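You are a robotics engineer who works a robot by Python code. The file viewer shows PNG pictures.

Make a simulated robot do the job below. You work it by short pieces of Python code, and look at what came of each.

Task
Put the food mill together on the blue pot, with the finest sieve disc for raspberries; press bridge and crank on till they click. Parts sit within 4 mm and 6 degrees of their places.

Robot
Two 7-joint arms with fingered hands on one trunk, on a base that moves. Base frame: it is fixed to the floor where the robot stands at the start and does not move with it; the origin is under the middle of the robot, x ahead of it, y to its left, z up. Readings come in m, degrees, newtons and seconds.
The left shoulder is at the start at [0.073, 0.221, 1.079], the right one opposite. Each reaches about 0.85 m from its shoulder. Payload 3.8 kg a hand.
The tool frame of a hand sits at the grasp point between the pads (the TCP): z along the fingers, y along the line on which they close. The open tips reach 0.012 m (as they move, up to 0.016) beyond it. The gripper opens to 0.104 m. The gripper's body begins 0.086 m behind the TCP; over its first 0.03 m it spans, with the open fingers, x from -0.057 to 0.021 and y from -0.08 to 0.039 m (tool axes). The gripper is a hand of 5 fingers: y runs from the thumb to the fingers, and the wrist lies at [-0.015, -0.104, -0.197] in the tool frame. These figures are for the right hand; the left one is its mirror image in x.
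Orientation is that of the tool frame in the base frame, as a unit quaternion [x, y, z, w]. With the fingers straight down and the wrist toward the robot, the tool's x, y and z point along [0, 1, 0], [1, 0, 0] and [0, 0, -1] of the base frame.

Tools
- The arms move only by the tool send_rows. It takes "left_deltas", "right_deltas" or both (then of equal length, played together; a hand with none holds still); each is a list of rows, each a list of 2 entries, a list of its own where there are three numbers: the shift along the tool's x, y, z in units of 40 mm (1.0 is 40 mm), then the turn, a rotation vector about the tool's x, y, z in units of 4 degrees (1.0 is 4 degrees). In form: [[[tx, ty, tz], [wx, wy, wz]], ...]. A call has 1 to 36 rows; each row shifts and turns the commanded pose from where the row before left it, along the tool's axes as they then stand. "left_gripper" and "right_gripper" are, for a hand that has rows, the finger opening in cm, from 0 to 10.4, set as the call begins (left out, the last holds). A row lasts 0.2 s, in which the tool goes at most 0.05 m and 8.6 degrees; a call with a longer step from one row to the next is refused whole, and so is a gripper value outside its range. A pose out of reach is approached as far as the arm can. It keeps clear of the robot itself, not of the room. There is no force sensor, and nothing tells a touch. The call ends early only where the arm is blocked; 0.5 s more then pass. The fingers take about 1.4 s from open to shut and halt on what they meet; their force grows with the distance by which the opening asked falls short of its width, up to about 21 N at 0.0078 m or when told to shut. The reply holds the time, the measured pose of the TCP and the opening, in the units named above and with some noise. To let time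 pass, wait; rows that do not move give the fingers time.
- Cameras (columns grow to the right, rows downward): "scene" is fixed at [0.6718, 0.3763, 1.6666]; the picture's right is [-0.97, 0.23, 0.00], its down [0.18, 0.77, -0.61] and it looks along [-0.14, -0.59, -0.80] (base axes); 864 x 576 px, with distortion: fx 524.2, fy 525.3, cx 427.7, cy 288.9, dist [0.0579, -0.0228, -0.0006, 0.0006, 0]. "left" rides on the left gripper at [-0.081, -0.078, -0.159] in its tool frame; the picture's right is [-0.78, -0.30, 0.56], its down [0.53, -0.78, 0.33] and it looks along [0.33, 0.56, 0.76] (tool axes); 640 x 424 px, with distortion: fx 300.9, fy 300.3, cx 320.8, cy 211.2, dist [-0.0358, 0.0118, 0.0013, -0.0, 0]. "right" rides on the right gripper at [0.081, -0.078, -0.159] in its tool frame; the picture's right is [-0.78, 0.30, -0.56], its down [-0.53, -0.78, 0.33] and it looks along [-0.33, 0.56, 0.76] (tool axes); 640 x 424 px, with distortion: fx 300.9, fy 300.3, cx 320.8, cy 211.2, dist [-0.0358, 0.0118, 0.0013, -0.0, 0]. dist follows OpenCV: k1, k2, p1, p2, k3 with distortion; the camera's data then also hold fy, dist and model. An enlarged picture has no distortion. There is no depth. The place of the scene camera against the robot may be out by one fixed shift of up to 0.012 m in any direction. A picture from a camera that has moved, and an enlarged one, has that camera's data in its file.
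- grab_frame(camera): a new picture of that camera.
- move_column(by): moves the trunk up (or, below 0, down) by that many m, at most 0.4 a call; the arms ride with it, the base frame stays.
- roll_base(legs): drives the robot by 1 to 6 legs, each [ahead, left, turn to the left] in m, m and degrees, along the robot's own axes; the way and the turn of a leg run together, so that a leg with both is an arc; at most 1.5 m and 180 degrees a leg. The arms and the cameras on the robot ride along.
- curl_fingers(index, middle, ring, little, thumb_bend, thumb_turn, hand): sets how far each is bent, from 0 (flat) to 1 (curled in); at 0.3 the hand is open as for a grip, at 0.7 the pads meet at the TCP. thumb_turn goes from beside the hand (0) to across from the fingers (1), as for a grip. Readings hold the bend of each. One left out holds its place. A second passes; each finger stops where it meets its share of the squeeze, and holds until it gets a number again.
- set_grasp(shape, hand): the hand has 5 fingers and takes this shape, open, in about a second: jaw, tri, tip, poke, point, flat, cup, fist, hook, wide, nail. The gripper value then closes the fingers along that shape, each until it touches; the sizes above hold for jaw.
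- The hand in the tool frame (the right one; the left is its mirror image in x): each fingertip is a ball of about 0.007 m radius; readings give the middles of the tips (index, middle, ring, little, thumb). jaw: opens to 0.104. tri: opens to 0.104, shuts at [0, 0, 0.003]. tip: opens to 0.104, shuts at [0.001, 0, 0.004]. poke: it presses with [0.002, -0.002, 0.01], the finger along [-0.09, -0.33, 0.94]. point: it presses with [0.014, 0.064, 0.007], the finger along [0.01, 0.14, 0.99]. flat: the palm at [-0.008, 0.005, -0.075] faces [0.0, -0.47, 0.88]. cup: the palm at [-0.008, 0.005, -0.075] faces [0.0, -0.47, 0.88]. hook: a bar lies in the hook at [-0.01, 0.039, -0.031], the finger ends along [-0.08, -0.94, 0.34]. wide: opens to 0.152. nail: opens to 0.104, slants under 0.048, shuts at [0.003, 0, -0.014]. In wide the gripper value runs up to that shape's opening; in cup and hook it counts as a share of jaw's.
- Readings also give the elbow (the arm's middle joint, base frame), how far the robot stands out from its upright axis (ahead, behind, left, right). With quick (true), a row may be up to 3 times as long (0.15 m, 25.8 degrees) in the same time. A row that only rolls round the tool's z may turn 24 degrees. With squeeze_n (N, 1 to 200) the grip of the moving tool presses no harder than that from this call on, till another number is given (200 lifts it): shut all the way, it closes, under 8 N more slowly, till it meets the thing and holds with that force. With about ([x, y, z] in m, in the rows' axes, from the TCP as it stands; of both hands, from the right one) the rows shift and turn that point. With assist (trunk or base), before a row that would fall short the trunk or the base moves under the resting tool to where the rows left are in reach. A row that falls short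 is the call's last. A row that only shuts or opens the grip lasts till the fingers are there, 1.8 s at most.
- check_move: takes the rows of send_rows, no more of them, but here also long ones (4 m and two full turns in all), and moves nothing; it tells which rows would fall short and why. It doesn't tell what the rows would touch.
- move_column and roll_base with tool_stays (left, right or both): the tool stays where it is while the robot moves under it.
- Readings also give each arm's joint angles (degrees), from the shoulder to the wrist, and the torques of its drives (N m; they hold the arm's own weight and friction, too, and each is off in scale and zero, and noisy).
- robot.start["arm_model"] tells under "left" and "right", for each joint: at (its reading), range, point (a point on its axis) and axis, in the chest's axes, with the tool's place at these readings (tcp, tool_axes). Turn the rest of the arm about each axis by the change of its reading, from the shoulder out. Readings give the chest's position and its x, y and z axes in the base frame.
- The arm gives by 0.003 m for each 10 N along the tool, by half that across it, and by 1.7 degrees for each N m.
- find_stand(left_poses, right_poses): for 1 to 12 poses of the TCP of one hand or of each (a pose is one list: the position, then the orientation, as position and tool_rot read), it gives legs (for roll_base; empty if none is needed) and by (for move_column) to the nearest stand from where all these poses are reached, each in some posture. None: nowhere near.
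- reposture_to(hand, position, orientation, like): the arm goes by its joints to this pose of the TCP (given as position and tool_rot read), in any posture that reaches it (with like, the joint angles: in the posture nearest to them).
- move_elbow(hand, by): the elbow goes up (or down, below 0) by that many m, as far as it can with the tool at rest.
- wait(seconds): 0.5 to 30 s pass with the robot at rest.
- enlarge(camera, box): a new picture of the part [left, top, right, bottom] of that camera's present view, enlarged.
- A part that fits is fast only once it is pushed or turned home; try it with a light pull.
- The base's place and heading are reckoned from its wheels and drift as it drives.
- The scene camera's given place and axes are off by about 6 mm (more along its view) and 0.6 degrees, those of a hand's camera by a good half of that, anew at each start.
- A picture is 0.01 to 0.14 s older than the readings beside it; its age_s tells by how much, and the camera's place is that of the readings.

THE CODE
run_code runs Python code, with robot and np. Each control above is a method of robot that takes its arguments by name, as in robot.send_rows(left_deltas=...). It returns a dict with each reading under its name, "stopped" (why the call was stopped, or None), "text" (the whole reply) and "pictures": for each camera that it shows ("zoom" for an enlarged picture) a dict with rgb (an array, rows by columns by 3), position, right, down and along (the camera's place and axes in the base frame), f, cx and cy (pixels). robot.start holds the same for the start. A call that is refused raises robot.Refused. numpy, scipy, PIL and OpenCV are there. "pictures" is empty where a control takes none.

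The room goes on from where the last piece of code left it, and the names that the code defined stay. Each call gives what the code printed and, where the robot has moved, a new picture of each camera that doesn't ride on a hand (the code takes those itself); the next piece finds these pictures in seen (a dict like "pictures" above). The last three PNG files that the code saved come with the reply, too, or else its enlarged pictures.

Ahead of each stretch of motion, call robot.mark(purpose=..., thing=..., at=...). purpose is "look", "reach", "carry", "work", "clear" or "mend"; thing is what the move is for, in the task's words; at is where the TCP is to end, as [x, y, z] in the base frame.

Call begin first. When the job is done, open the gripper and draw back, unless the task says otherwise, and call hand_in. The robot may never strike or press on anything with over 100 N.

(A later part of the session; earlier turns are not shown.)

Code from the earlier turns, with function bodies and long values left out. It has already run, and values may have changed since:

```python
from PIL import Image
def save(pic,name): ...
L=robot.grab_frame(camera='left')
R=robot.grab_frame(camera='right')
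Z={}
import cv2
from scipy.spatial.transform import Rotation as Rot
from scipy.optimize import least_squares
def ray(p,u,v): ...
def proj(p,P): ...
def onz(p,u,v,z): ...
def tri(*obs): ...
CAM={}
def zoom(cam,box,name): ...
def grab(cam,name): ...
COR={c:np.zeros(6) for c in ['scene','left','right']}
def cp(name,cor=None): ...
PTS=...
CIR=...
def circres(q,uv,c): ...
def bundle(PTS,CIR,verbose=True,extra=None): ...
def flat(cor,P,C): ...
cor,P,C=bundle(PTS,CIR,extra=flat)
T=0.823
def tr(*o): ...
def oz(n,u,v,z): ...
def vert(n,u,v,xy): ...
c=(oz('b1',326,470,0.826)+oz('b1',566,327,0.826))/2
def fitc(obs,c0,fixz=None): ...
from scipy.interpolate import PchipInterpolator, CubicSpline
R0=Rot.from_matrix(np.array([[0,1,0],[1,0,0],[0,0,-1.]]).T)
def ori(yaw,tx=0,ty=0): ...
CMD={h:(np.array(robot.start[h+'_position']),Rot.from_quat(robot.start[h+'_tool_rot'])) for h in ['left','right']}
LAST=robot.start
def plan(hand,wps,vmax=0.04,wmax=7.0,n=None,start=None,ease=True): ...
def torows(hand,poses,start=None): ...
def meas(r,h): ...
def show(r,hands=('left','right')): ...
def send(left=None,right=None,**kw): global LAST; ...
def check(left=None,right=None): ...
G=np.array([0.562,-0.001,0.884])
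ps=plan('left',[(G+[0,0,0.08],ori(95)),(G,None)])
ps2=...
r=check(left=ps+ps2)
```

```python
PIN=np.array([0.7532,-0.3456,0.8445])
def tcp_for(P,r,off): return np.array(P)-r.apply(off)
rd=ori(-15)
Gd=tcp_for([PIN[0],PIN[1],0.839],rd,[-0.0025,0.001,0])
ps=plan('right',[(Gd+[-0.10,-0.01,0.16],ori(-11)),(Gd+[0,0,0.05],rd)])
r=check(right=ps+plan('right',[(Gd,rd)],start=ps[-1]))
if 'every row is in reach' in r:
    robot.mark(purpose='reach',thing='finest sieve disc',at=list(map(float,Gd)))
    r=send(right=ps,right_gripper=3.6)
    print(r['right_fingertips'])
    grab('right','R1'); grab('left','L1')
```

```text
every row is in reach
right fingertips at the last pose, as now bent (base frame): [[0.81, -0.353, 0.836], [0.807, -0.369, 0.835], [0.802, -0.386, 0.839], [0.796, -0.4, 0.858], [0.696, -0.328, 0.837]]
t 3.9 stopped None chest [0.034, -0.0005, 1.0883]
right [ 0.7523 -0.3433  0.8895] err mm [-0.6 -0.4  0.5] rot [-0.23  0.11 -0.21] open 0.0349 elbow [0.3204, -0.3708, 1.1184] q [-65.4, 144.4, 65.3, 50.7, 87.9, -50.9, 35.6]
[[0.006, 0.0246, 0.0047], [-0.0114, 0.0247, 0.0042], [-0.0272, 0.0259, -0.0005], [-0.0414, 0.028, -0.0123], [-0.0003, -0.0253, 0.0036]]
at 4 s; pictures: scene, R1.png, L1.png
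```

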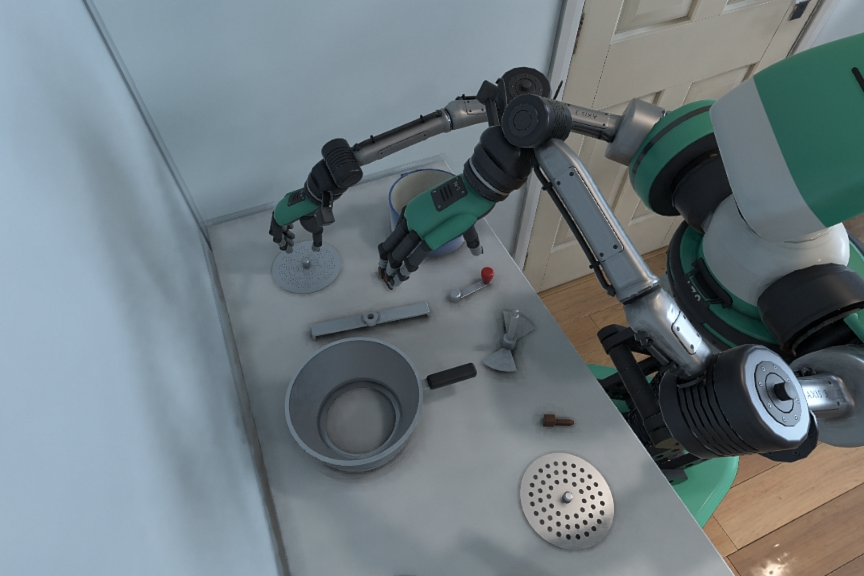

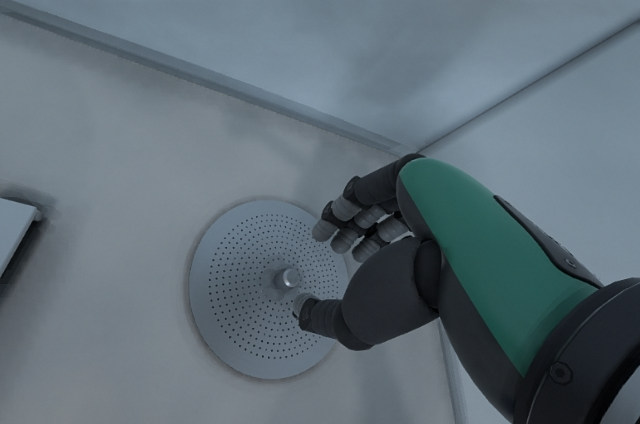

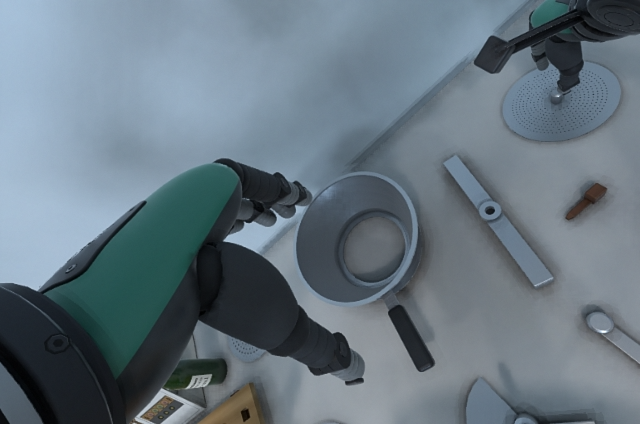

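```python
from PIL import ImageDraw
def circ(c,n=72):
    a=np.linspace(0,2*np.pi,n+1); return np.c_[c[0]+c[3]*np.cos(a),c[1]+c[3]*np.sin(a),np.full(n+1,c[2])]
def tips(r,h):
    p,q=meas(r,h); return p+q.apply(np.array(r[h+'_fingertips']))
def over(name,circles=(),pts=(),balls=(),lines=(),out=None,scale=1):
    im=Image.fromarray(np.asarray(Z[name]['rgb']).astype(np.uint8)); 
    im=Image.fromarray((255*(np.asarray(im)/255.)**0.75).astype(np.uint8))
    if scale!=1: im=im.resize((int(im.width*scale),int(im.height*scale)),Image.BICUBIC)
    d=ImageDraw.Draw(im); q=cp(name)
    f=lambda P:(proj(q,P)+0.5)*scale-0.5
    for c in circles:
        for u,v in f(circ(c)): d.ellipse([u-.7,v-.7,u+.7,v+.7],fill=(255,255,0))
    for P in pts:
        u,v=f(P)[0]; d.line([u-5,v,u+5,v],fill=(255,0,0)); d.line([u,v-5,u,v+5],fill=(255,0,0))
    for P in balls:
        dd=P-q['position']; dd/=np.linalg.norm(dd); a=np.cross(dd,[0.3,0.2,1]); a/=np.linalg.norm(a); b=np.cross(dd,a)
        t=np.linspace(0,2*np.pi,24,endpoint=False)
        for u,v in f(P+0.007*(np.outer(np.cos(t),a)+np.outer(np.sin(t),b))): d.ellipse([u-.7,v-.7,u+.7,v+.7],fill=(0,255,0))
    for Ln in lines: d.line([tuple(x) for x in f(np.array(Ln))],fill=(0,255,255))
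    im.save((out or name+'_o')+'.png')
def zat(cam,P,w,name):
    g=grab(cam,'_tmp'); u,v=proj(cp('_tmp'),P)[0]; H,W=g['rgb'].shape[:2]; h=w*H/W
    u=np.clip(u,w/2,W-w/2); v=np.clip(v,h/2,H-h/2)
    import os; os.remove('_tmp.png')
    return zoom(cam,[u-w/2,v-h/2,u+w/2,v+h/2],name)
zoom('right',[235,205,395,325],'h1'); zoom('right',[140,185,400,390],'h2'); zoom('scene',[255,205,363,277],'h3')
for n in ['h1','h2','h3']: over(n,circles=[C['disc']],pts=[PIN],balls=tips(LAST,'right'))
```

```text
at 4 s; pictures: h1_o.png, h2_o.png, h3_o.png
```

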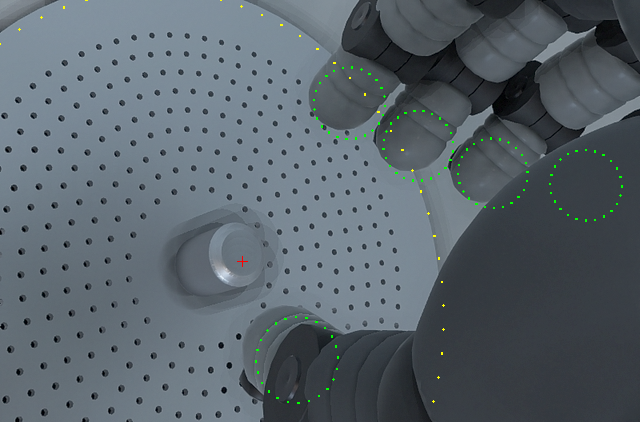

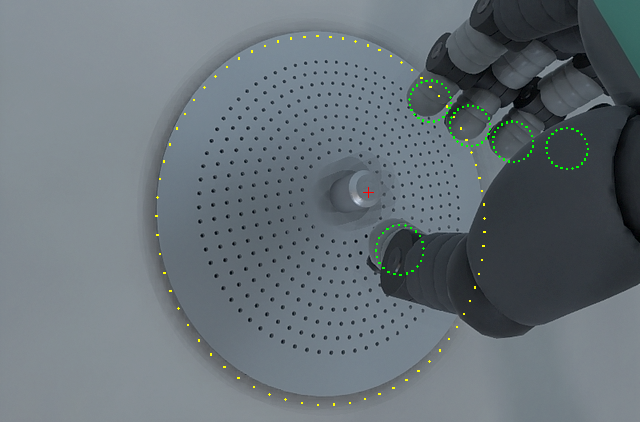

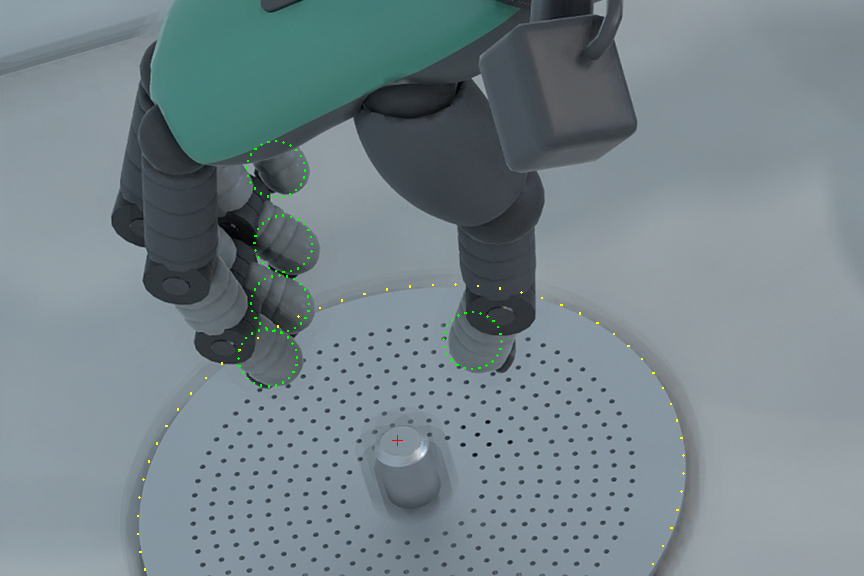

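```python
rs=[robot.grab_frame(camera='right') for i in range(8)]
print(rs[0].keys())
print(np.array([x['pictures']['right']['position'] for x in rs]))
print(np.array([x['pictures']['right']['along'] for x in rs]))
print([x.get('right_position') for x in rs]); print([x.get('right_fingertips') for x in rs][:3]); print([x.get('time') for x in rs])
print(Z['h1']['position'],Z['h2']['position'],Z['R1']['position'])
```

```text
dict_keys(['stopped', 'text', 'taken', 'pictures'])
[[ 0.6976 -0.2427  1.0474]
 [ 0.6976 -0.2427  1.0474]
 [ 0.6976 -0.2427  1.0474]
 [ 0.6976 -0.2427  1.0474]
 [ 0.6976 -0.2427  1.0474]
 [ 0.6976 -0.2427  1.0474]
 [ 0.6976 -0.2427  1.0474]
 [ 0.6976 -0.2427  1.0474]]
[[ 0.4485 -0.4696 -0.7605]
 [ 0.4485 -0.4696 -0.7605]
 [ 0.4485 -0.4696 -0.7605]
 [ 0.4485 -0.4696 -0.7605]
 [ 0.4485 -0.4696 -0.7605]
 [ 0.4485 -0.4696 -0.7605]
 [ 0.4485 -0.4696 -0.7605]
 [ 0.4485 -0.4696 -0.7605]]
[None, None, None, None, None, None, None, None]
[None, None, None]
[None, None, None, None, None, None, None, None]
[ 0.6976 -0.2427  1.0474] [ 0.6976 -0.2427  1.0474] [ 0.6976 -0.2427  1.0474]
at 4 s; pictures: none, as the robot has not moved
```

```python
from scipy.ndimage import map_coordinates, gaussian_filter
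GC={}
def gkey(n): return (CAM[n],)+tuple(np.round(Z[n]['position'],4)) if CAM[n]!='scene' else None
def cp(name,cor=None,gc=None):
    p=Z[name]; c=(cor or COR)[CAM[name]]; g=(gc if gc is not None else GC).get(gkey(name))
    Rm=np.array([p['right'],p['down'],p['along']],float).T; pos=np.array(p['position'],float)
    if g is not None:
        piv=pos+Rm@np.array([0,0.02,0.19]); Rg=Rot.from_rotvec(g[:3]).as_matrix()
        pos=piv+Rg@(pos-piv)+g[3:]; Rm=Rg@Rm
    R2=Rm@Rot.from_rotvec(c[:3]).as_matrix()
    q={k:p[k] for k in p if k!='rgb'}
    q['position']=pos+Rm@c[3:]; q['right'],q['down'],q['along']=R2.T
    return q
def rays(q,uv):
    uv=np.array(uv,float).reshape(-1,2)
    if q.get('dist') is not None:
        K=np.array([[q['f'],0,q['cx']],[0,q.get('fy',q['f']),q['cy']],[0,0,1.]]); xy=cv2.undistortPoints(uv[:,None],K,np.array(q['dist'],float))[:,0]
    else: xy=(uv-[q['cx'],q['cy']])/[q['f'],q.get('fy',q['f'])]
    return xy[:,:1]*q['right']+xy[:,1:]*q['down']+q['along']
def circres(q,uv,c,Rc=None):
    uv=np.array(uv,float); d=rays(q,uv); Rm=np.eye(3) if Rc is None else Rc
    o=(q['position']-c[:3])@Rm; d=d@Rm
    Pp=o+d*(-o[2]/d[:,2:3]); e=Pp/np.linalg.norm(Pp,axis=1,keepdims=True); t=np.c_[-e[:,1],e[:,0],0*e[:,0]]
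    Q=c[:3]+(e*c[3])@Rm.T; a=proj(q,Q); b=proj(q,Q+1e-4*t@Rm.T); tt=(b-a)/np.linalg.norm(b-a,axis=1,keepdims=True)
    return (uv[:,0]-a[:,0])*tt[:,1]-(uv[:,1]-a[:,1])*tt[:,0]
def edges(name,c,hw=6,n=48,ang=None,sign=0,minG=2.0,Rc=None,chan=None):
    q=cp(name); im=np.asarray(Z[name]['rgb']).astype(float); g=gaussian_filter(im.mean(2) if chan is None else im@np.array(chan),0.8); H,W=g.shape
    a=np.linspace(0,2*np.pi,n,endpoint=False) if ang is None else np.radians(np.linspace(ang[0],ang[1],n))
    Rm=np.eye(3) if Rc is None else Rc
    E=np.c_[np.cos(a),np.sin(a),0*a]@Rm.T; Tn=np.c_[-np.sin(a),np.cos(a),0*a]@Rm.T; c=np.array(c)
    A=proj(q,c[:3]+c[3]*E); B=proj(q,c[:3]+c[3]*E+1e-4*Tn); O=proj(q,c[:3]+(c[3]+1e-4)*E); out=[]
    s=np.arange(-hw-1,hw+1.01,0.25)
    for p,b,o in zip(A,B,O):
        t=(b-p)/np.linalg.norm(b-p); nn=np.array([t[1],-t[0]]); 
        if nn@(o-p)<0: nn=-nn
        pts=p+np.outer(s,nn)
        if pts.min()<2 or pts[:,0].max()>W-3 or pts[:,1].max()>H-3: continue
        pr=np.mean([map_coordinates(g,(pts+k*t).T[::-1],order=1) for k in (-2,-1,0,1,2)],0); gr=np.gradient(pr,0.25); gr=gaussian_filter(gr,2)
        sc=np.abs(gr) if sign==0 else sign*gr; i=np.argmax(sc[4:-4])+4
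        if sc[i]<minG or i in (4,len(s)-5): continue
        out.append(tuple(pts[i]))
    return out
KNOWN=[]
def bundle(PTS,CIR,verbose=True,extra=None):
    cams=['scene','left','right']; pn=list(PTS); cn=list(CIR)
    names=set([o[0] for k in PTS for o in PTS[k]]+[n for k in CIR for n in CIR[k][1]]+[o[0] for o in KNOWN])
    gs=sorted(set(gkey(n) for n in names)-{None})
    x0=np.r_[np.concatenate([COR[c] for c in cams]),np.concatenate([tri(*[(cp(n),u,v) for n,u,v in PTS[k]])[0] for k in pn]),np.concatenate([CIR[k][0] for k in cn]),np.concatenate([GC.get(g,np.zeros(6)) for g in gs])]
    def un(x):
        cor={c:x[6*i:6*i+6] for i,c in enumerate(cams)}
        P={k:x[18+3*i:21+3*i] for i,k in enumerate(pn)}
        o=18+3*len(pn); C={k:x[o+4*i:o+4*i+4] for i,k in enumerate(cn)}; o+=4*len(cn)
        return cor,P,C,{g:x[o+6*i:o+6*i+6] for i,g in enumerate(gs)}
    lab=[]
    def f(x,label=False):
        cor,P,C,gc=un(x); r=[]; Q={n:cp(n,cor,gc) for n in names}
        def add(l,v):
            r.extend(v)
            if label: lab.extend([l]*len(v))
        for k in pn:
            for n,u,v in PTS[k]:
                q=Q[n]; add((k,n),(proj(q,P[k])[0]-[u,v])/max(1.0,q['f']*0.0008))
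        for k in cn:
            for n,uv in CIR[k][1].items():
                q=Q[n]; add((k,n),circres(q,uv,C[k])/max(1.0,q['f']*0.0008)/max(1,np.sqrt(len(uv)/12)))
        for n,u,v,X in KNOWN:
            q=Q[n]; s=q['f']*0.0008/np.linalg.norm(X-q['position']); add(('known',n),(proj(q,X)[0]-[u,v])/max(s,1))
        add('ps',np.r_[cor['scene'][:3]/np.radians(0.5),cor['scene'][3:]/0.008])
        for c in ['left','right']: add('p'+c,np.r_[cor[c][:3]/np.radians(0.3),cor[c][3:]/0.003])
        for g in gs: add(g,np.r_[gc[g][:3]/np.radians(0.12),gc[g][3:]/0.0004])
        if extra: add('extra',extra(cor,P,C))
        return np.array(r)
    s=least_squares(f,x0,x_scale=0.001,loss='soft_l1',f_scale=2,max_nfev=30)
    cor,P,C,gc=un(s.x); sd=np.sqrt(np.diag(np.linalg.pinv(s.jac.T@s.jac))); _,Ps,Cs,_=un(sd); res=f(s.x,True)
    COR.update(cor); GC.update(gc)
    for k in cn: CIR[k]=(C[k],CIR[k][1])
    if verbose:
        print('rms',np.sqrt(np.mean(res**2)),'big',[(l,round(v,1)) for l,v in zip(lab,res) if abs(v)>2.5][:12])
        for c in cams: print(c,np.degrees(cor[c][:3]).round(2),(cor[c][3:]*1000).round(1))
        for k in pn: print(k,P[k],(Ps[k]*1000).round(1))
        for k in cn: print(k,C[k],(Cs[k]*1000).round(1))
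    return cor,P,C
tp=tips(LAST,'right')
KNOWN+=[('h1',348,92,tp[0]),('h1',414,134,tp[1]),('h1',488,168,tp[2]),('h1',286,348,tp[4]),
 ('h3',276,360,tp[0]),('h3',285,305,tp[1]),('h3',290,246,tp[2]),('h3',282,168,tp[3]),('h3',476,342,tp[4])]
PTS['pin']+=[('h1',239,253),('h3',402,441)]
CIR['disc'][1]['h2']=[(157,212),(318,31),(325,396),(200,86),(200,336),(420,362),(420,72)]
cor,P,C=bundle(PTS,CIR,extra=flat)
for n in ['h1','h2','h3']: over(n,circles=[C['disc']],pts=[P['pin']],balls=tp)
```

```text
rms 0.6445368967355086 big [(('disc', 'a2'), np.float64(3.5))]
scene [-0.32 -0.07  0.02] [ 5.6  6.3 -7.5]
left [ 0.08  0.08 -0.22] [ 3.1 -1.5 -2.5]
right [ 0.09 -0.2   0.23] [-0.5  0.6  1.9]
bhub [ 0.6467 -0.1769  0.8468] [0.8 1.1 1.6]
bFR [ 0.7583 -0.1887  0.8405] [0.8 1.1 1.5]
bFL [ 0.7586 -0.1651  0.8401] [0.9 1.1 1.5]
bNR [ 0.5361 -0.1884  0.8403] [0.8 1.2 1.5]
bNL [ 0.5355 -0.1654  0.8403] [0.8 1.2 1.5]
pin [ 0.7538 -0.3468  0.8433] [0.5 1.1 1.4]
chub [ 0.4757 -0.1977  0.8409] [0.8 1.3 1.6]
rA [ 0.4671 -0.0494  0.824 ] [1.  1.4 1.9]
rB [ 0.3978 -0.1338  0.8405] [1.  1.4 1.9]
disc [ 0.7541 -0.3477  0.8243  0.0702] [0.5 1.  1.3 0.2]
bowlrim [0.6975 0.0104 0.9143 0.1067] [1.2 1.3 1.6 0.3]
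potrim [ 0.4809 -0.3907  0.9207  0.0845] [0.8 1.1 1.5 0.4]
at 4 s; pictures: h1_o.png, h2_o.png, h3_o.png
```

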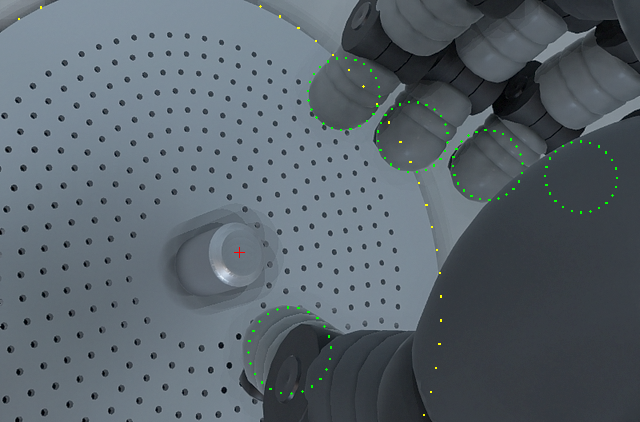

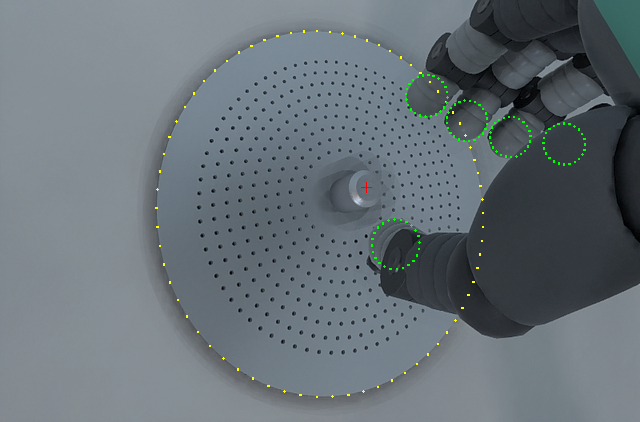

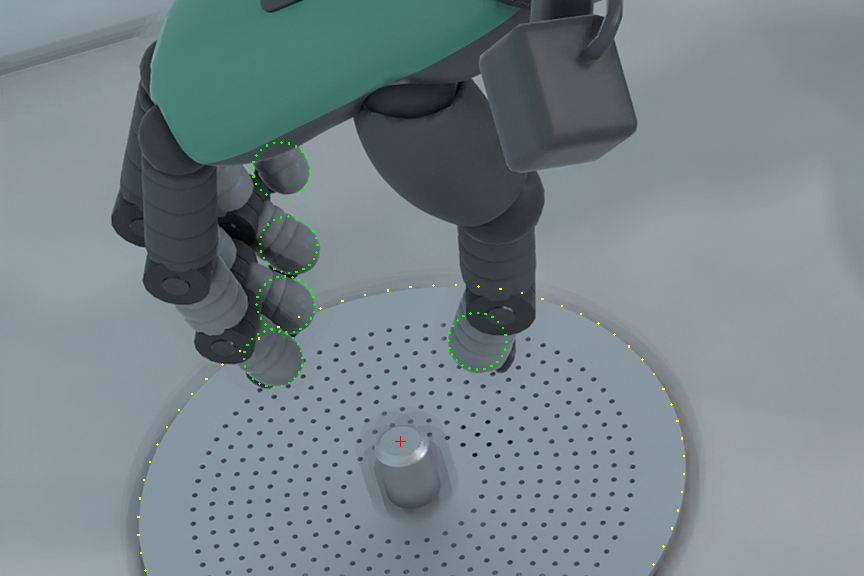

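```python
Gd=tcp_for([0.7540,-0.3472,0.8385],rd,[-0.0025,0.001,0])
robot.mark(purpose='reach',thing='finest sieve disc',at=list(map(float,Gd)))
r=send(right=plan('right',[(Gd,rd)],vmax=0.02))
if not r['stopped']:
    r=send(right=[CMD['right']],right_gripper=0,squeeze_n=14)
    print(r['right_fingertips'],r['right_bend'])
zoom('right',[250,190,410,310],'i1'); zoom('scene',[255,215,363,287],'i2')
for n in ['i1','i2']: over(n,circles=[C['disc']],pts=[P['pin']],balls=tips(LAST,'right'))
```

```text
t 5.9 stopped None chest [0.0342, -0.0005, 1.0883]
right [ 0.7532 -0.3449  0.8392] err mm [-0.5 -0.4  0.7] rot [-0.23  0.11 -0.21] open 0.0349 elbow [0.3308, -0.3613, 1.1064] q [-67.4, 146.0, 57.7, 50.0, 91.7, -43.7, 37.6]
t 7.8 stopped None chest [0.0342, -0.0005, 1.0883]
right [ 0.7532 -0.345   0.839 ] err mm [-0.5 -0.5  0.5] rot [-0.23  0.11 -0.11] open 0.0038 elbow [0.3299, -0.364, 1.1054] q [-67.4, 146.0, 57.7, 50.0, 91.6, -43.6, 37.6]
[[0.0058, 0.0053, 0.004], [-0.012, 0.0104, 0.0034], [-0.0265, 0.0028, 0.0006], [-0.0419, 0.0037, -0.012], [0.0002, -0.0113, 0.0034]] [0.69, 0.67, 0.71, 0.71, 0.67, 1.0]
at 8 s; pictures: scene, i2.png, i1_o.png, i2_o.png
```

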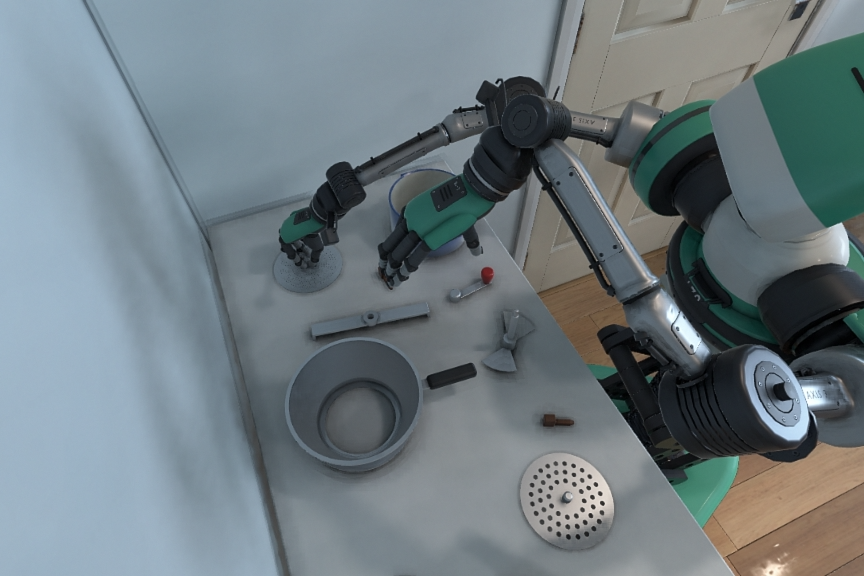

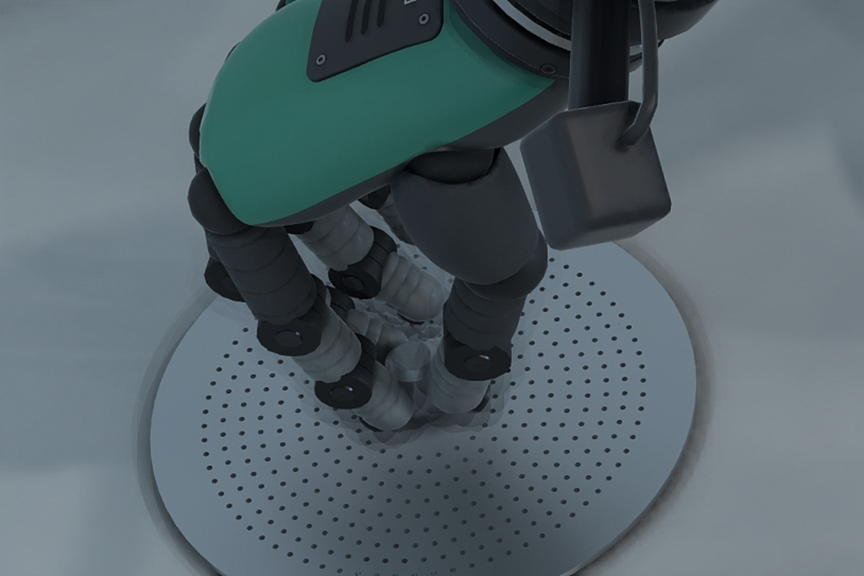

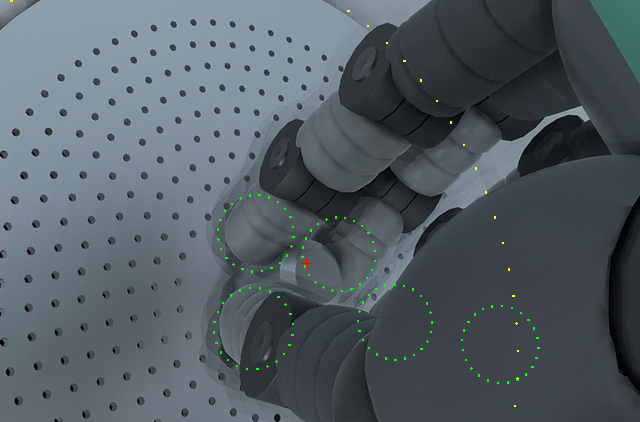

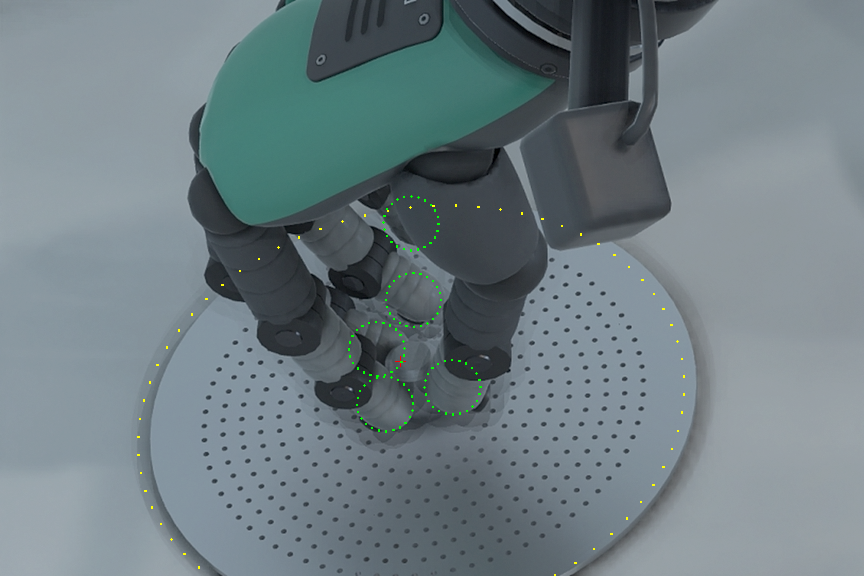

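```python
WAIT=np.array([0.42,-0.465,1.12])
robot.mark(purpose='carry',thing='finest sieve disc',at=list(map(float,WAIT)))
r=send(right=plan('right',[(Gd+[-0.005,0,0.05],rd)],vmax=0.02))
print(r['right_fingertips'],r['right_bend'])
zoom('right',[110,120,450,400],'j1'); zoom('scene',[255,200,363,282],'j2')
```

```text
t 9.3 stopped None chest [0.0346, -0.0006, 1.0876]
right [ 0.7491 -0.3448  0.8897] err mm [ 0.4 -0.3  1.2] rot [-0.23  0.11 -0.21] open 0.0036 elbow [0.3199, -0.3735, 1.1353] q [-60.3, 144.7, 55.3, 53.7, 94.3, -47.5, 37.0]
[[0.0057, 0.0023, 0.0029], [-0.0114, 0.0127, 0.005], [-0.027, 0.0018, 0.0007], [-0.0419, 0.0037, -0.012], [0.0001, -0.0075, 0.0017]] [0.71, 0.66, 0.71, 0.71, 0.67, 1.0]
at 9 s; pictures: scene, j1.png, j2.png
```

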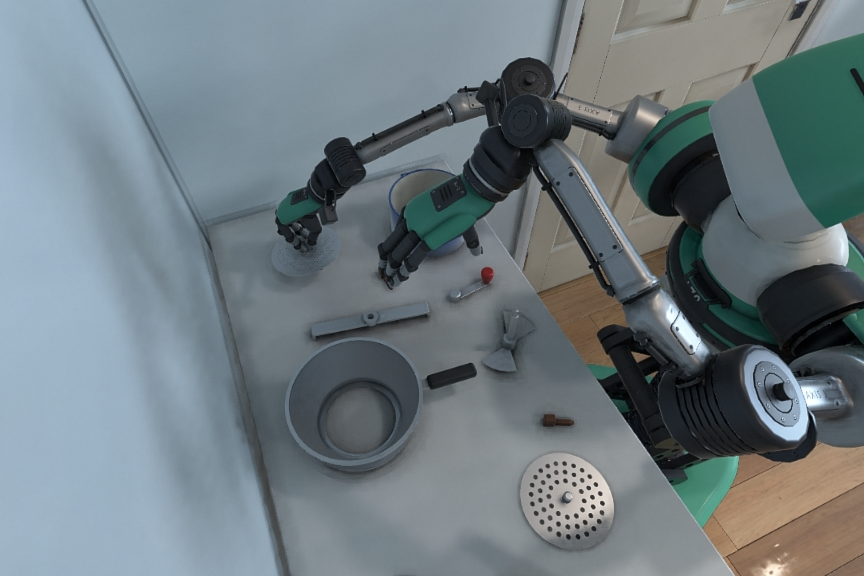

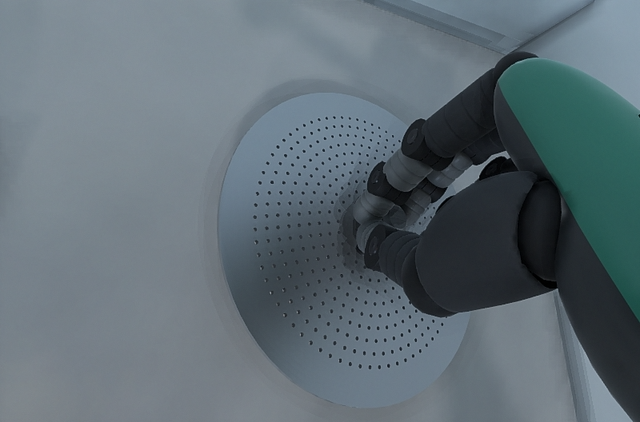

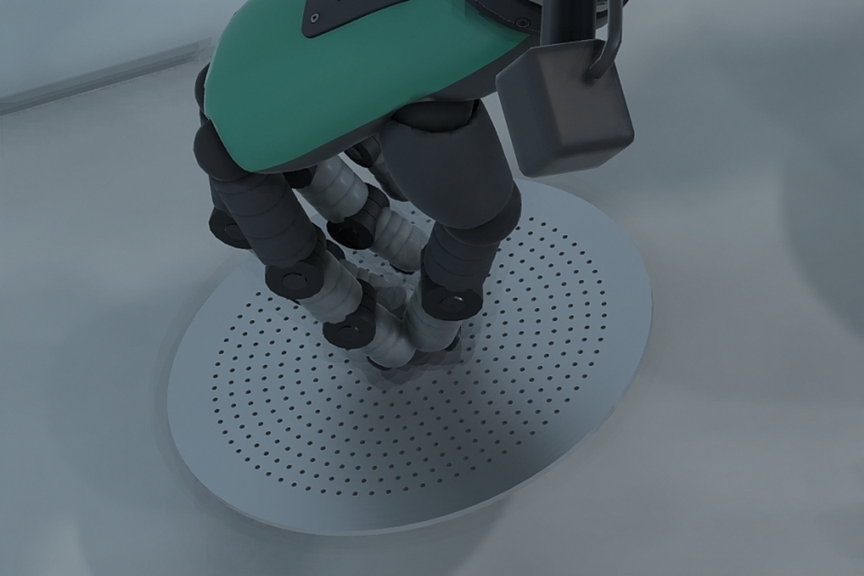

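```python
def fit3(obs,c0,rfix=None,tilt0=(0,0)):
    def f(x):
        Rc=Rot.from_rotvec([x[4],x[5],0]).as_matrix()
        r=[circres(cp(n),uv,x[:4],Rc)/max(1,Z[n]['f']*0.0008)/max(1,np.sqrt(len(uv)/12)) for n,uv in obs.items() if len(uv)]
        if rfix: r.append([(x[3]-rfix)*1e4])
        return np.concatenate(r)
    s=least_squares(f,np.r_[c0,tilt0],x_scale=[1e-3]*4+[.01]*2,loss='soft_l1'); 
    sd=np.sqrt(np.diag(np.linalg.pinv(s.jac.T@s.jac)))
    print('circle',s.x[:4],'tilt deg',np.degrees(s.x[4:]).round(1),'sd',(sd[:4]*1000).round(1),np.degrees(sd[4:]).round(1),'rms',np.sqrt(np.mean(s.fun**2)).round(2))
    return s.x
x=fit3({'j1':[(218,225),(326,93),(365,408),(245,136),(250,330),(440,378),(468,320),(385,111)],'j2':[(167,397),(335,531),(652,305),(500,477),(600,400),(210,295),(600,212),(220,494)]},[0.75,-0.35,0.875,0.07],0.0702)
p,q=meas(LAST,'right'); n=Rot.from_rotvec([x[4],x[5],0]).apply([0,0,1])
print(q.inv().apply(x[:3]-p),q.inv().apply(n), 'pin mid',q.inv().apply(x[:3]+n*0.01-p),'pin top',q.inv().apply(x[:3]+n*0.0187-p))
zoom('right',[270,210,390,300],'j3'); zoom('left',[490,30,630,140],'j4')
over('j3',pts=[x[:3],x[:3]+n*0.0187],balls=tips(LAST,'right'))
```

```text
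circle [ 0.747  -0.3485  0.8749  0.0702] tilt deg [5.7 7. ] sd [0.3 0.5 0.8 0.1] [0.6 0.5] rms 1.14
[-0.004  -0.001   0.0148] [-0.0681  0.1427 -0.9874] pin mid [-0.0047  0.0004  0.0049] pin top [-0.0053  0.0016 -0.0037]
at 9 s; pictures: j3.png, j4.png, j3_o.png
```

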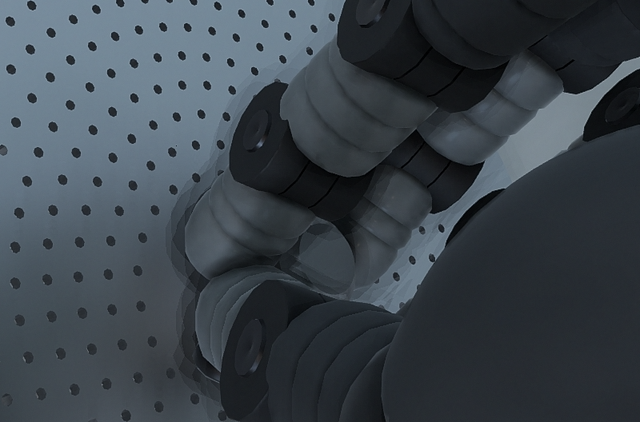

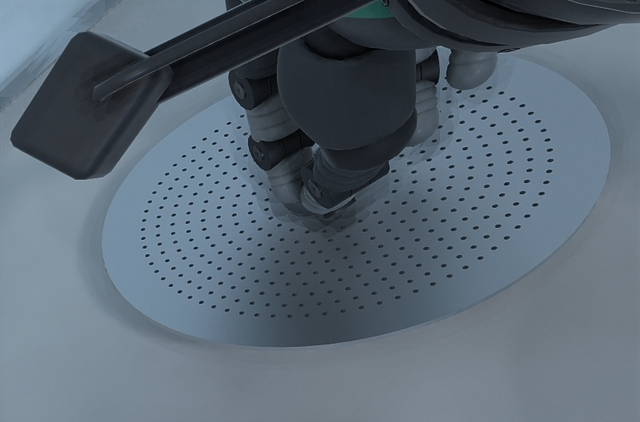

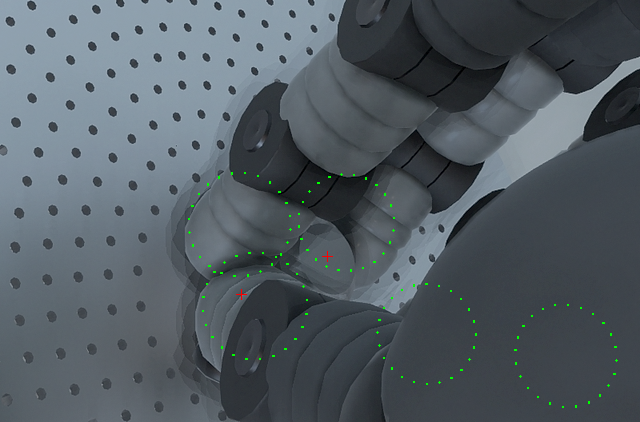

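```python
LAST=r=robot.wait(seconds=1.0); show(r,['right']); print(r['right_fingertips'],r['right_bend'])
zoom('right',[270,210,390,300],'j5'); zoom('right',[110,120,450,400],'j6')
def shift(a,b,box):
    A=np.asarray(Z[a]['rgb']).astype(np.float32).mean(2); B=np.asarray(Z[b]['rgb']).astype(np.float32).mean(2)
    l,t,r_,b_=box; w=cv2.createHanningWindow((r_-l,b_-t),cv2.CV_32F)
    return cv2.phaseCorrelate(A[t:b_,l:r_].copy(),B[t:b_,l:r_].copy(),w)
print(shift('j3','j5',(0,0,170,420)),shift('j1','j6',(200,80,360,410)))
```

```text
t 10.3 stopped None chest [0.0346, -0.0006, 1.0876]
right [ 0.7491 -0.3448  0.8895] err mm [ 0.4 -0.3  1. ] rot [-0.23  0.11 -0.21] open 0.0012 elbow [0.3199, -0.3735, 1.1353] q [-60.4, 144.7, 55.3, 53.6, 94.3, -47.5, 36.9]
[[0.0057, 0.0023, 0.0029], [-0.0106, 0.012, 0.0048], [-0.027, 0.0018, 0.0007], [-0.0418, 0.0034, -0.0124], [-0.0002, -0.0082, 0.0038]] [0.71, 0.65, 0.71, 0.72, 0.69, 1.0]
((-4.696832865677507, 3.875007445338497), 0.5293765748969812) ((13.522981172392605, 4.105642430796337), 0.08212462425231934)
at 10 s; pictures: scene, j5.png, j6.png
```

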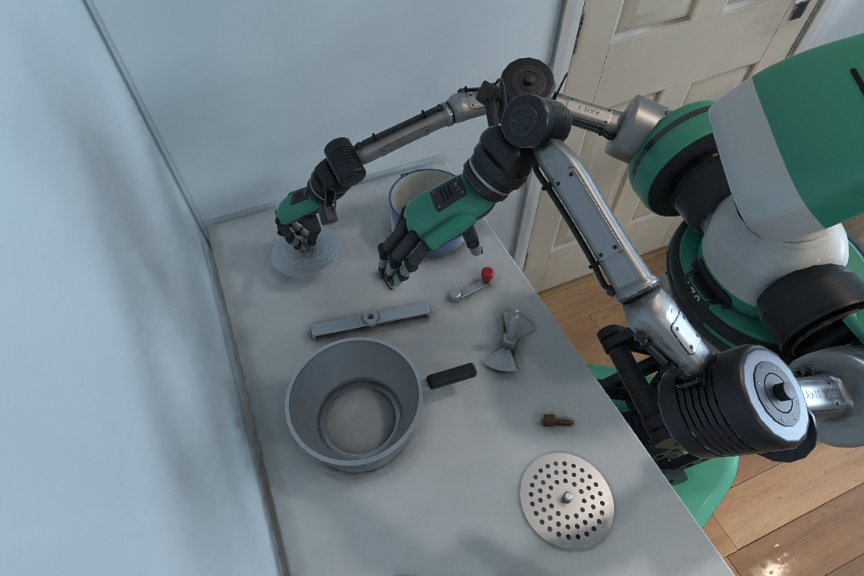

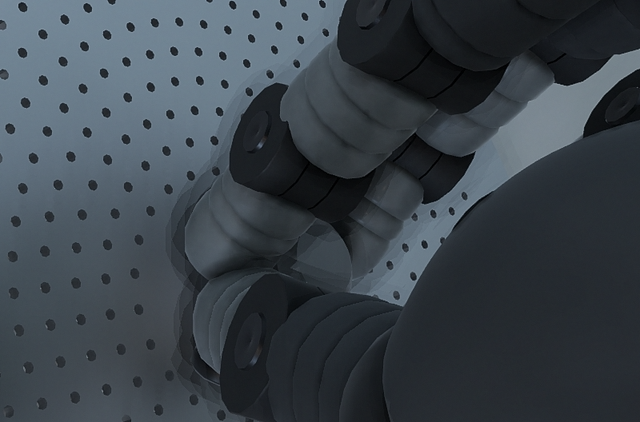

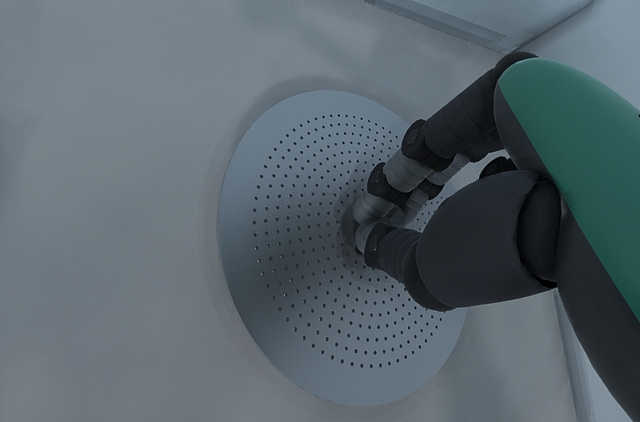

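```python
def disc_pose(names,x0,hw=7):
    x=x0
    for it in range(3):
        Rc=Rot.from_rotvec([x[4],x[5],0]).as_matrix()
        obs={n:edges(n,x[:4],hw=hw if it==0 else 4,n=90,Rc=Rc,minG=1.2) for n in names}
        for n in names:
            if it>0:
                rr=circres(cp(n),obs[n],x[:4],Rc); obs[n]=[p for p,e in zip(obs[n],rr) if abs(e)<2.5]
        x=fit3(obs,x[:4],0.0702,x[4:])
    p,q=meas(LAST,'right'); n=Rot.from_rotvec([x[4],x[5],0]).apply([0,0,1])
    print('in tool',q.inv().apply(x[:3]-p),q.inv().apply(n),{k:len(v) for k,v in obs.items()})
    return x
zoom('scene',[255,200,363,282],'j7'); zoom('left',[490,30,630,140],'j8')
xd=disc_pose(['j6','j7','j8'],x)
T=0.8215
BC=C['bowlrim'][:2]
sil=[('g2',310,253),('g2',608,164),('g2',345,357),('g2',645,267),('g3',0,145),('g3',190,32),('g3',62,289),('g3',296,135),('f3',186,146),('f3',311,378),('f3',248,109),('f3',381,345)]
for n in ['g1','g2']: CAM[n]='scene'
CAM['g3']='right'
def fh(x,sil=sil):
    yaw,off,zc,a,b=x; e=np.array([np.cos(yaw),np.sin(yaw),0]); s=np.array([-e[1],e[0],0]); c=np.r_[BC,zc]+off*s; r=[]
    for n,u,v in sil:
        o,d=ray(cp(n),u,v); m=np.cross(d,e); m/=np.linalg.norm(m)
        r.append((abs(m@(o-c))-((a-0.004)*abs(m@s)+(b-0.004)*abs(m[2])+0.004))*1000)
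    return r
s=least_squares(fh,[np.radians(185),0,0.884,0.011,0.007],x_scale=[.01,.001,.001,.001,.001]); print(np.degrees(s.x[0]),s.x[1:],np.round(s.fun,1)); HH=s.x
```

```text
circle [ 0.7477 -0.3484  0.8729  0.0703] tilt deg [5.3 4.5] sd [0.2 0.2 0.4 0.1] [0.2 0.3] rms 0.65
circle [ 0.7477 -0.3485  0.8727  0.0703] tilt deg [5.3 4.3] sd [0.2 0.2 0.4 0.1] [0.2 0.2] rms 0.33
circle [ 0.7477 -0.3485  0.8727  0.0703] tilt deg [5.3 4.3] sd [0.2 0.2 0.4 0.1] [0.2 0.2] rms 0.33
in tool [-0.0039 -0.0003  0.0168] [-0.0743  0.0951 -0.9927] {'j6': 72, 'j7': 53, 'j8': 78}
184.86807142109058 [-0.0001  0.8825  0.0109  0.0085] [ 0.2  0.5  0.1  0.2 -0.2 -0.4 -0.2  0.3  0.6 -0.3 -0.2 -0.4]
at 10 s; pictures: j7.png, j8.png
```

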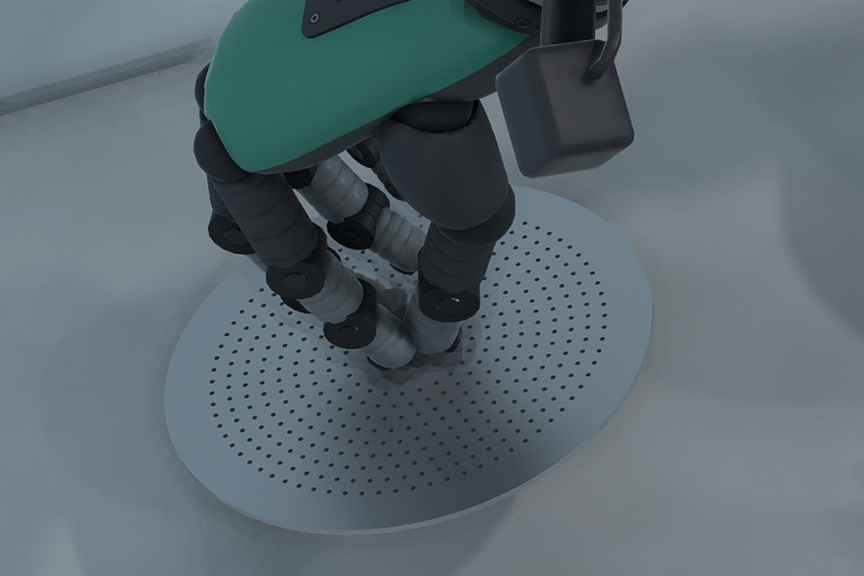

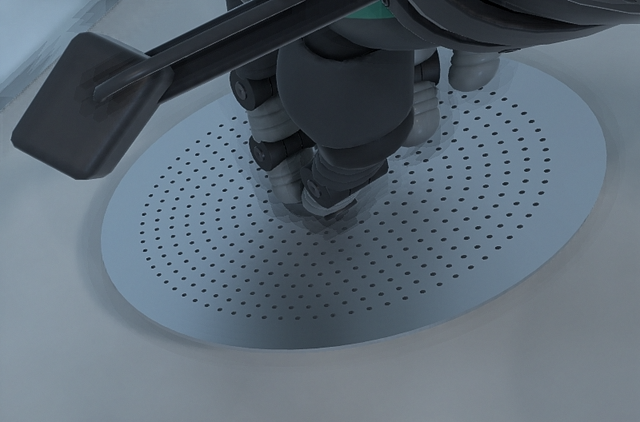

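```python
xd0=disc_pose(['j1','j2','j4'],x)
print(xd0-xd)
```

```text
circle [ 0.7472 -0.3486  0.8737  0.0703] tilt deg [4.6 5.9] sd [0.2 0.2 0.4 0.1] [0.2 0.2] rms 0.52
circle [ 0.7472 -0.3486  0.8737  0.0703] tilt deg [4.6 5.8] sd [0.2 0.2 0.3 0.1] [0.2 0.2] rms 0.32
circle [ 0.7472 -0.3487  0.8736  0.0703] tilt deg [4.6 5.8] sd [0.2 0.2 0.4 0.1] [0.2 0.2] rms 0.32
in tool [-0.0041 -0.0008  0.0159] [-0.0549  0.1181 -0.9915] {'j1': 72, 'j2': 50, 'j4': 76}
[-0.0005 -0.0002  0.0009 -0.     -0.0127  0.0273]
at 10 s; pictures: none, as the robot has not moved
```

```python
LAST=r=robot.wait(seconds=1.0); print(r['right_fingertips'],r['right_bend'])
zoom('right',[110,120,450,400],'k1'); zoom('scene',[255,200,363,282],'k2'); zoom('left',[490,30,630,140],'k3')
xd1=disc_pose(['k1','k2','k3'],xd); print(xd1-xd)
import os
for n in ['k2','k3']: os.remove(n+'.png')
```

```text
[[0.0057, 0.0023, 0.0029], [-0.0106, 0.012, 0.0048], [-0.027, 0.0018, 0.0007], [-0.0418, 0.0034, -0.0124], [0.0012, -0.0084, 0.0019]] [0.71, 0.66, 0.71, 0.72, 0.69, 1.0]
circle [ 0.7477 -0.3489  0.8726  0.0705] tilt deg [4.  3.8] sd [0.2 0.2 0.4 0.1] [0.2 0.2] rms 0.64
circle [ 0.7478 -0.3489  0.8729  0.0704] tilt deg [3.8 3.7] sd [0.2 0.2 0.4 0.1] [0.2 0.2] rms 0.34
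circle [ 0.7478 -0.3489  0.873   0.0704] tilt deg [3.7 3.6] sd [0.2 0.2 0.4 0.1] [0.2 0.2] rms 0.31
in tool [-0.0042 -0.0002  0.0166] [-0.0506  0.0767 -0.9958] {'k1': 71, 'k2': 55, 'k3': 73}
[ 0.     -0.0004  0.0003  0.     -0.0278 -0.0117]
at 11 s; pictures: scene, k1.png
```

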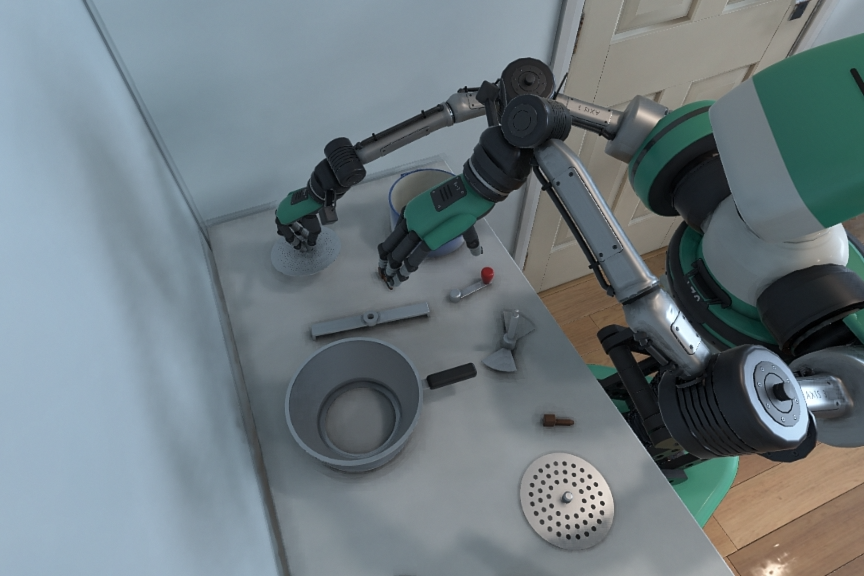

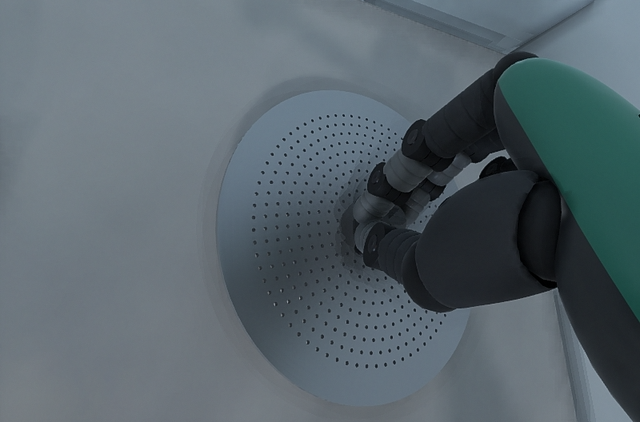

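```python
eh=np.array([np.cos(HH[0]),np.sin(HH[0]),0]); rb=ori(np.degrees(HH[0])-90)
Gb=np.r_[BC,0.8835]+0.137*eh; print(Gb)
ps=plan('left',[(Gb+[0,-0.005,0.13],ori(75)),(Gb+[0,0,0.045],rb)])
r=check(left=ps+plan('left',[(Gb,rb)],start=ps[-1]))
if 'every row is in reach' in r:
    robot.mark(purpose='reach',thing='food mill bowl',at=list(map(float,Gb)))
    r=send(left=ps,left_gripper=5.0)
    print(r['left_fingertips'],r['right_fingertips'])
    grab('left','L2'); grab('right','R2')
```

```text
[ 0.561  -0.0012  0.8835]
every row is in reach
left fingertips at the last pose, as now bent (base frame): [[0.562, 0.057, 0.88], [0.545, 0.056, 0.879], [0.528, 0.056, 0.883], [0.513, 0.051, 0.902], [0.566, -0.061, 0.881]]
t 15.1 stopped None chest [0.0341, 0.0001, 1.0875]
left [ 0.5609 -0.0035  0.9276] err mm [-0.1 -2.3 -0.9] rot [-0.12  0.11 -0.05] open 0.0498 elbow [0.3508, 0.15, 1.149] q [119.1, -8.9, -110.0, 51.2, -82.3, 115.4, -32.8]
[[-0.006, 0.032, 0.0035], [0.0108, 0.0327, 0.0039], [0.0272, 0.0333, -0.0004], [0.0424, 0.0345, -0.0112], [0.0003, -0.0329, 0.0035]] [[0.0057, 0.0023, 0.0029], [-0.0118, 0.0097, 0.0031], [-0.027, 0.0018, 0.0007], [-0.0418, 0.0034, -0.0124], [0.001, -0.0093, 0.0035]]
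at 15 s; pictures: scene, L2.png, R2.png
```

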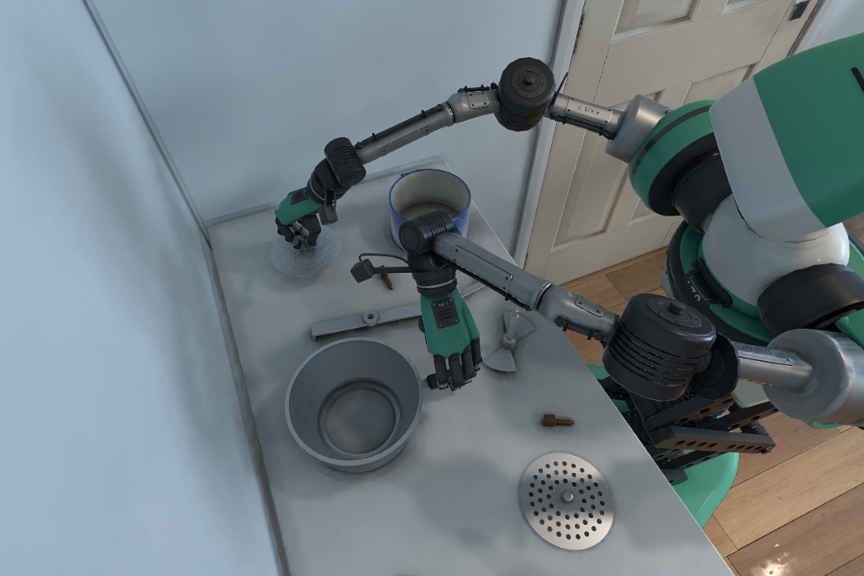

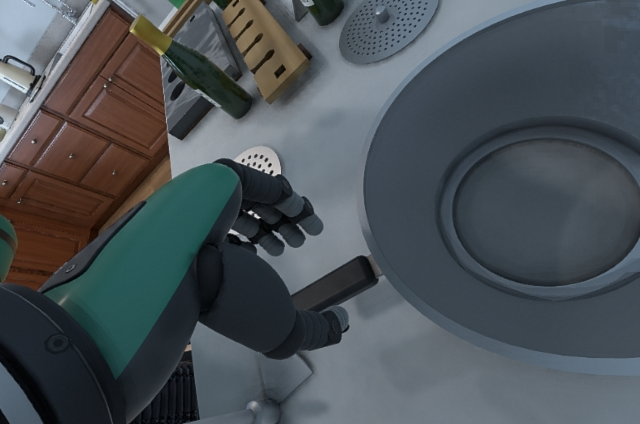

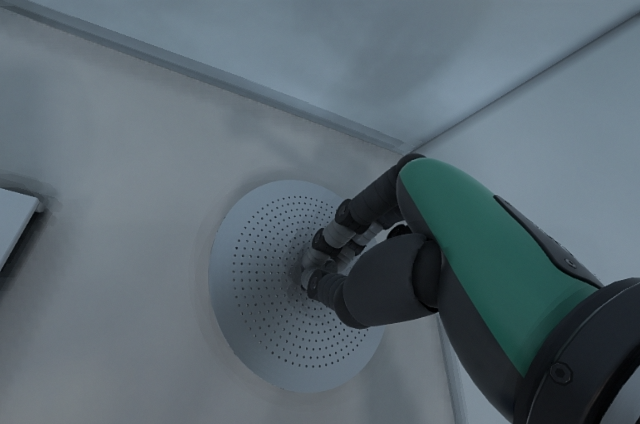

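```python
zoom('left',[230,180,410,360],'m1'); zoom('left',[330,0,640,400],'m2'); zoom('scene',[365,155,495,245],'m3'); zoom('scene',[410,340,500,410],'m4'); zoom('left',[180,340,340,424],'m5')
tp=tips(LAST,'left')
over('m1',circles=[C['bowlrim']],balls=tp); over('m3',circles=[C['potrim']]); over('m4',balls=tp,circles=[C['bowlrim']])
```

```text
at 15 s; pictures: m1_o.png, m3_o.png, m4_o.png
```

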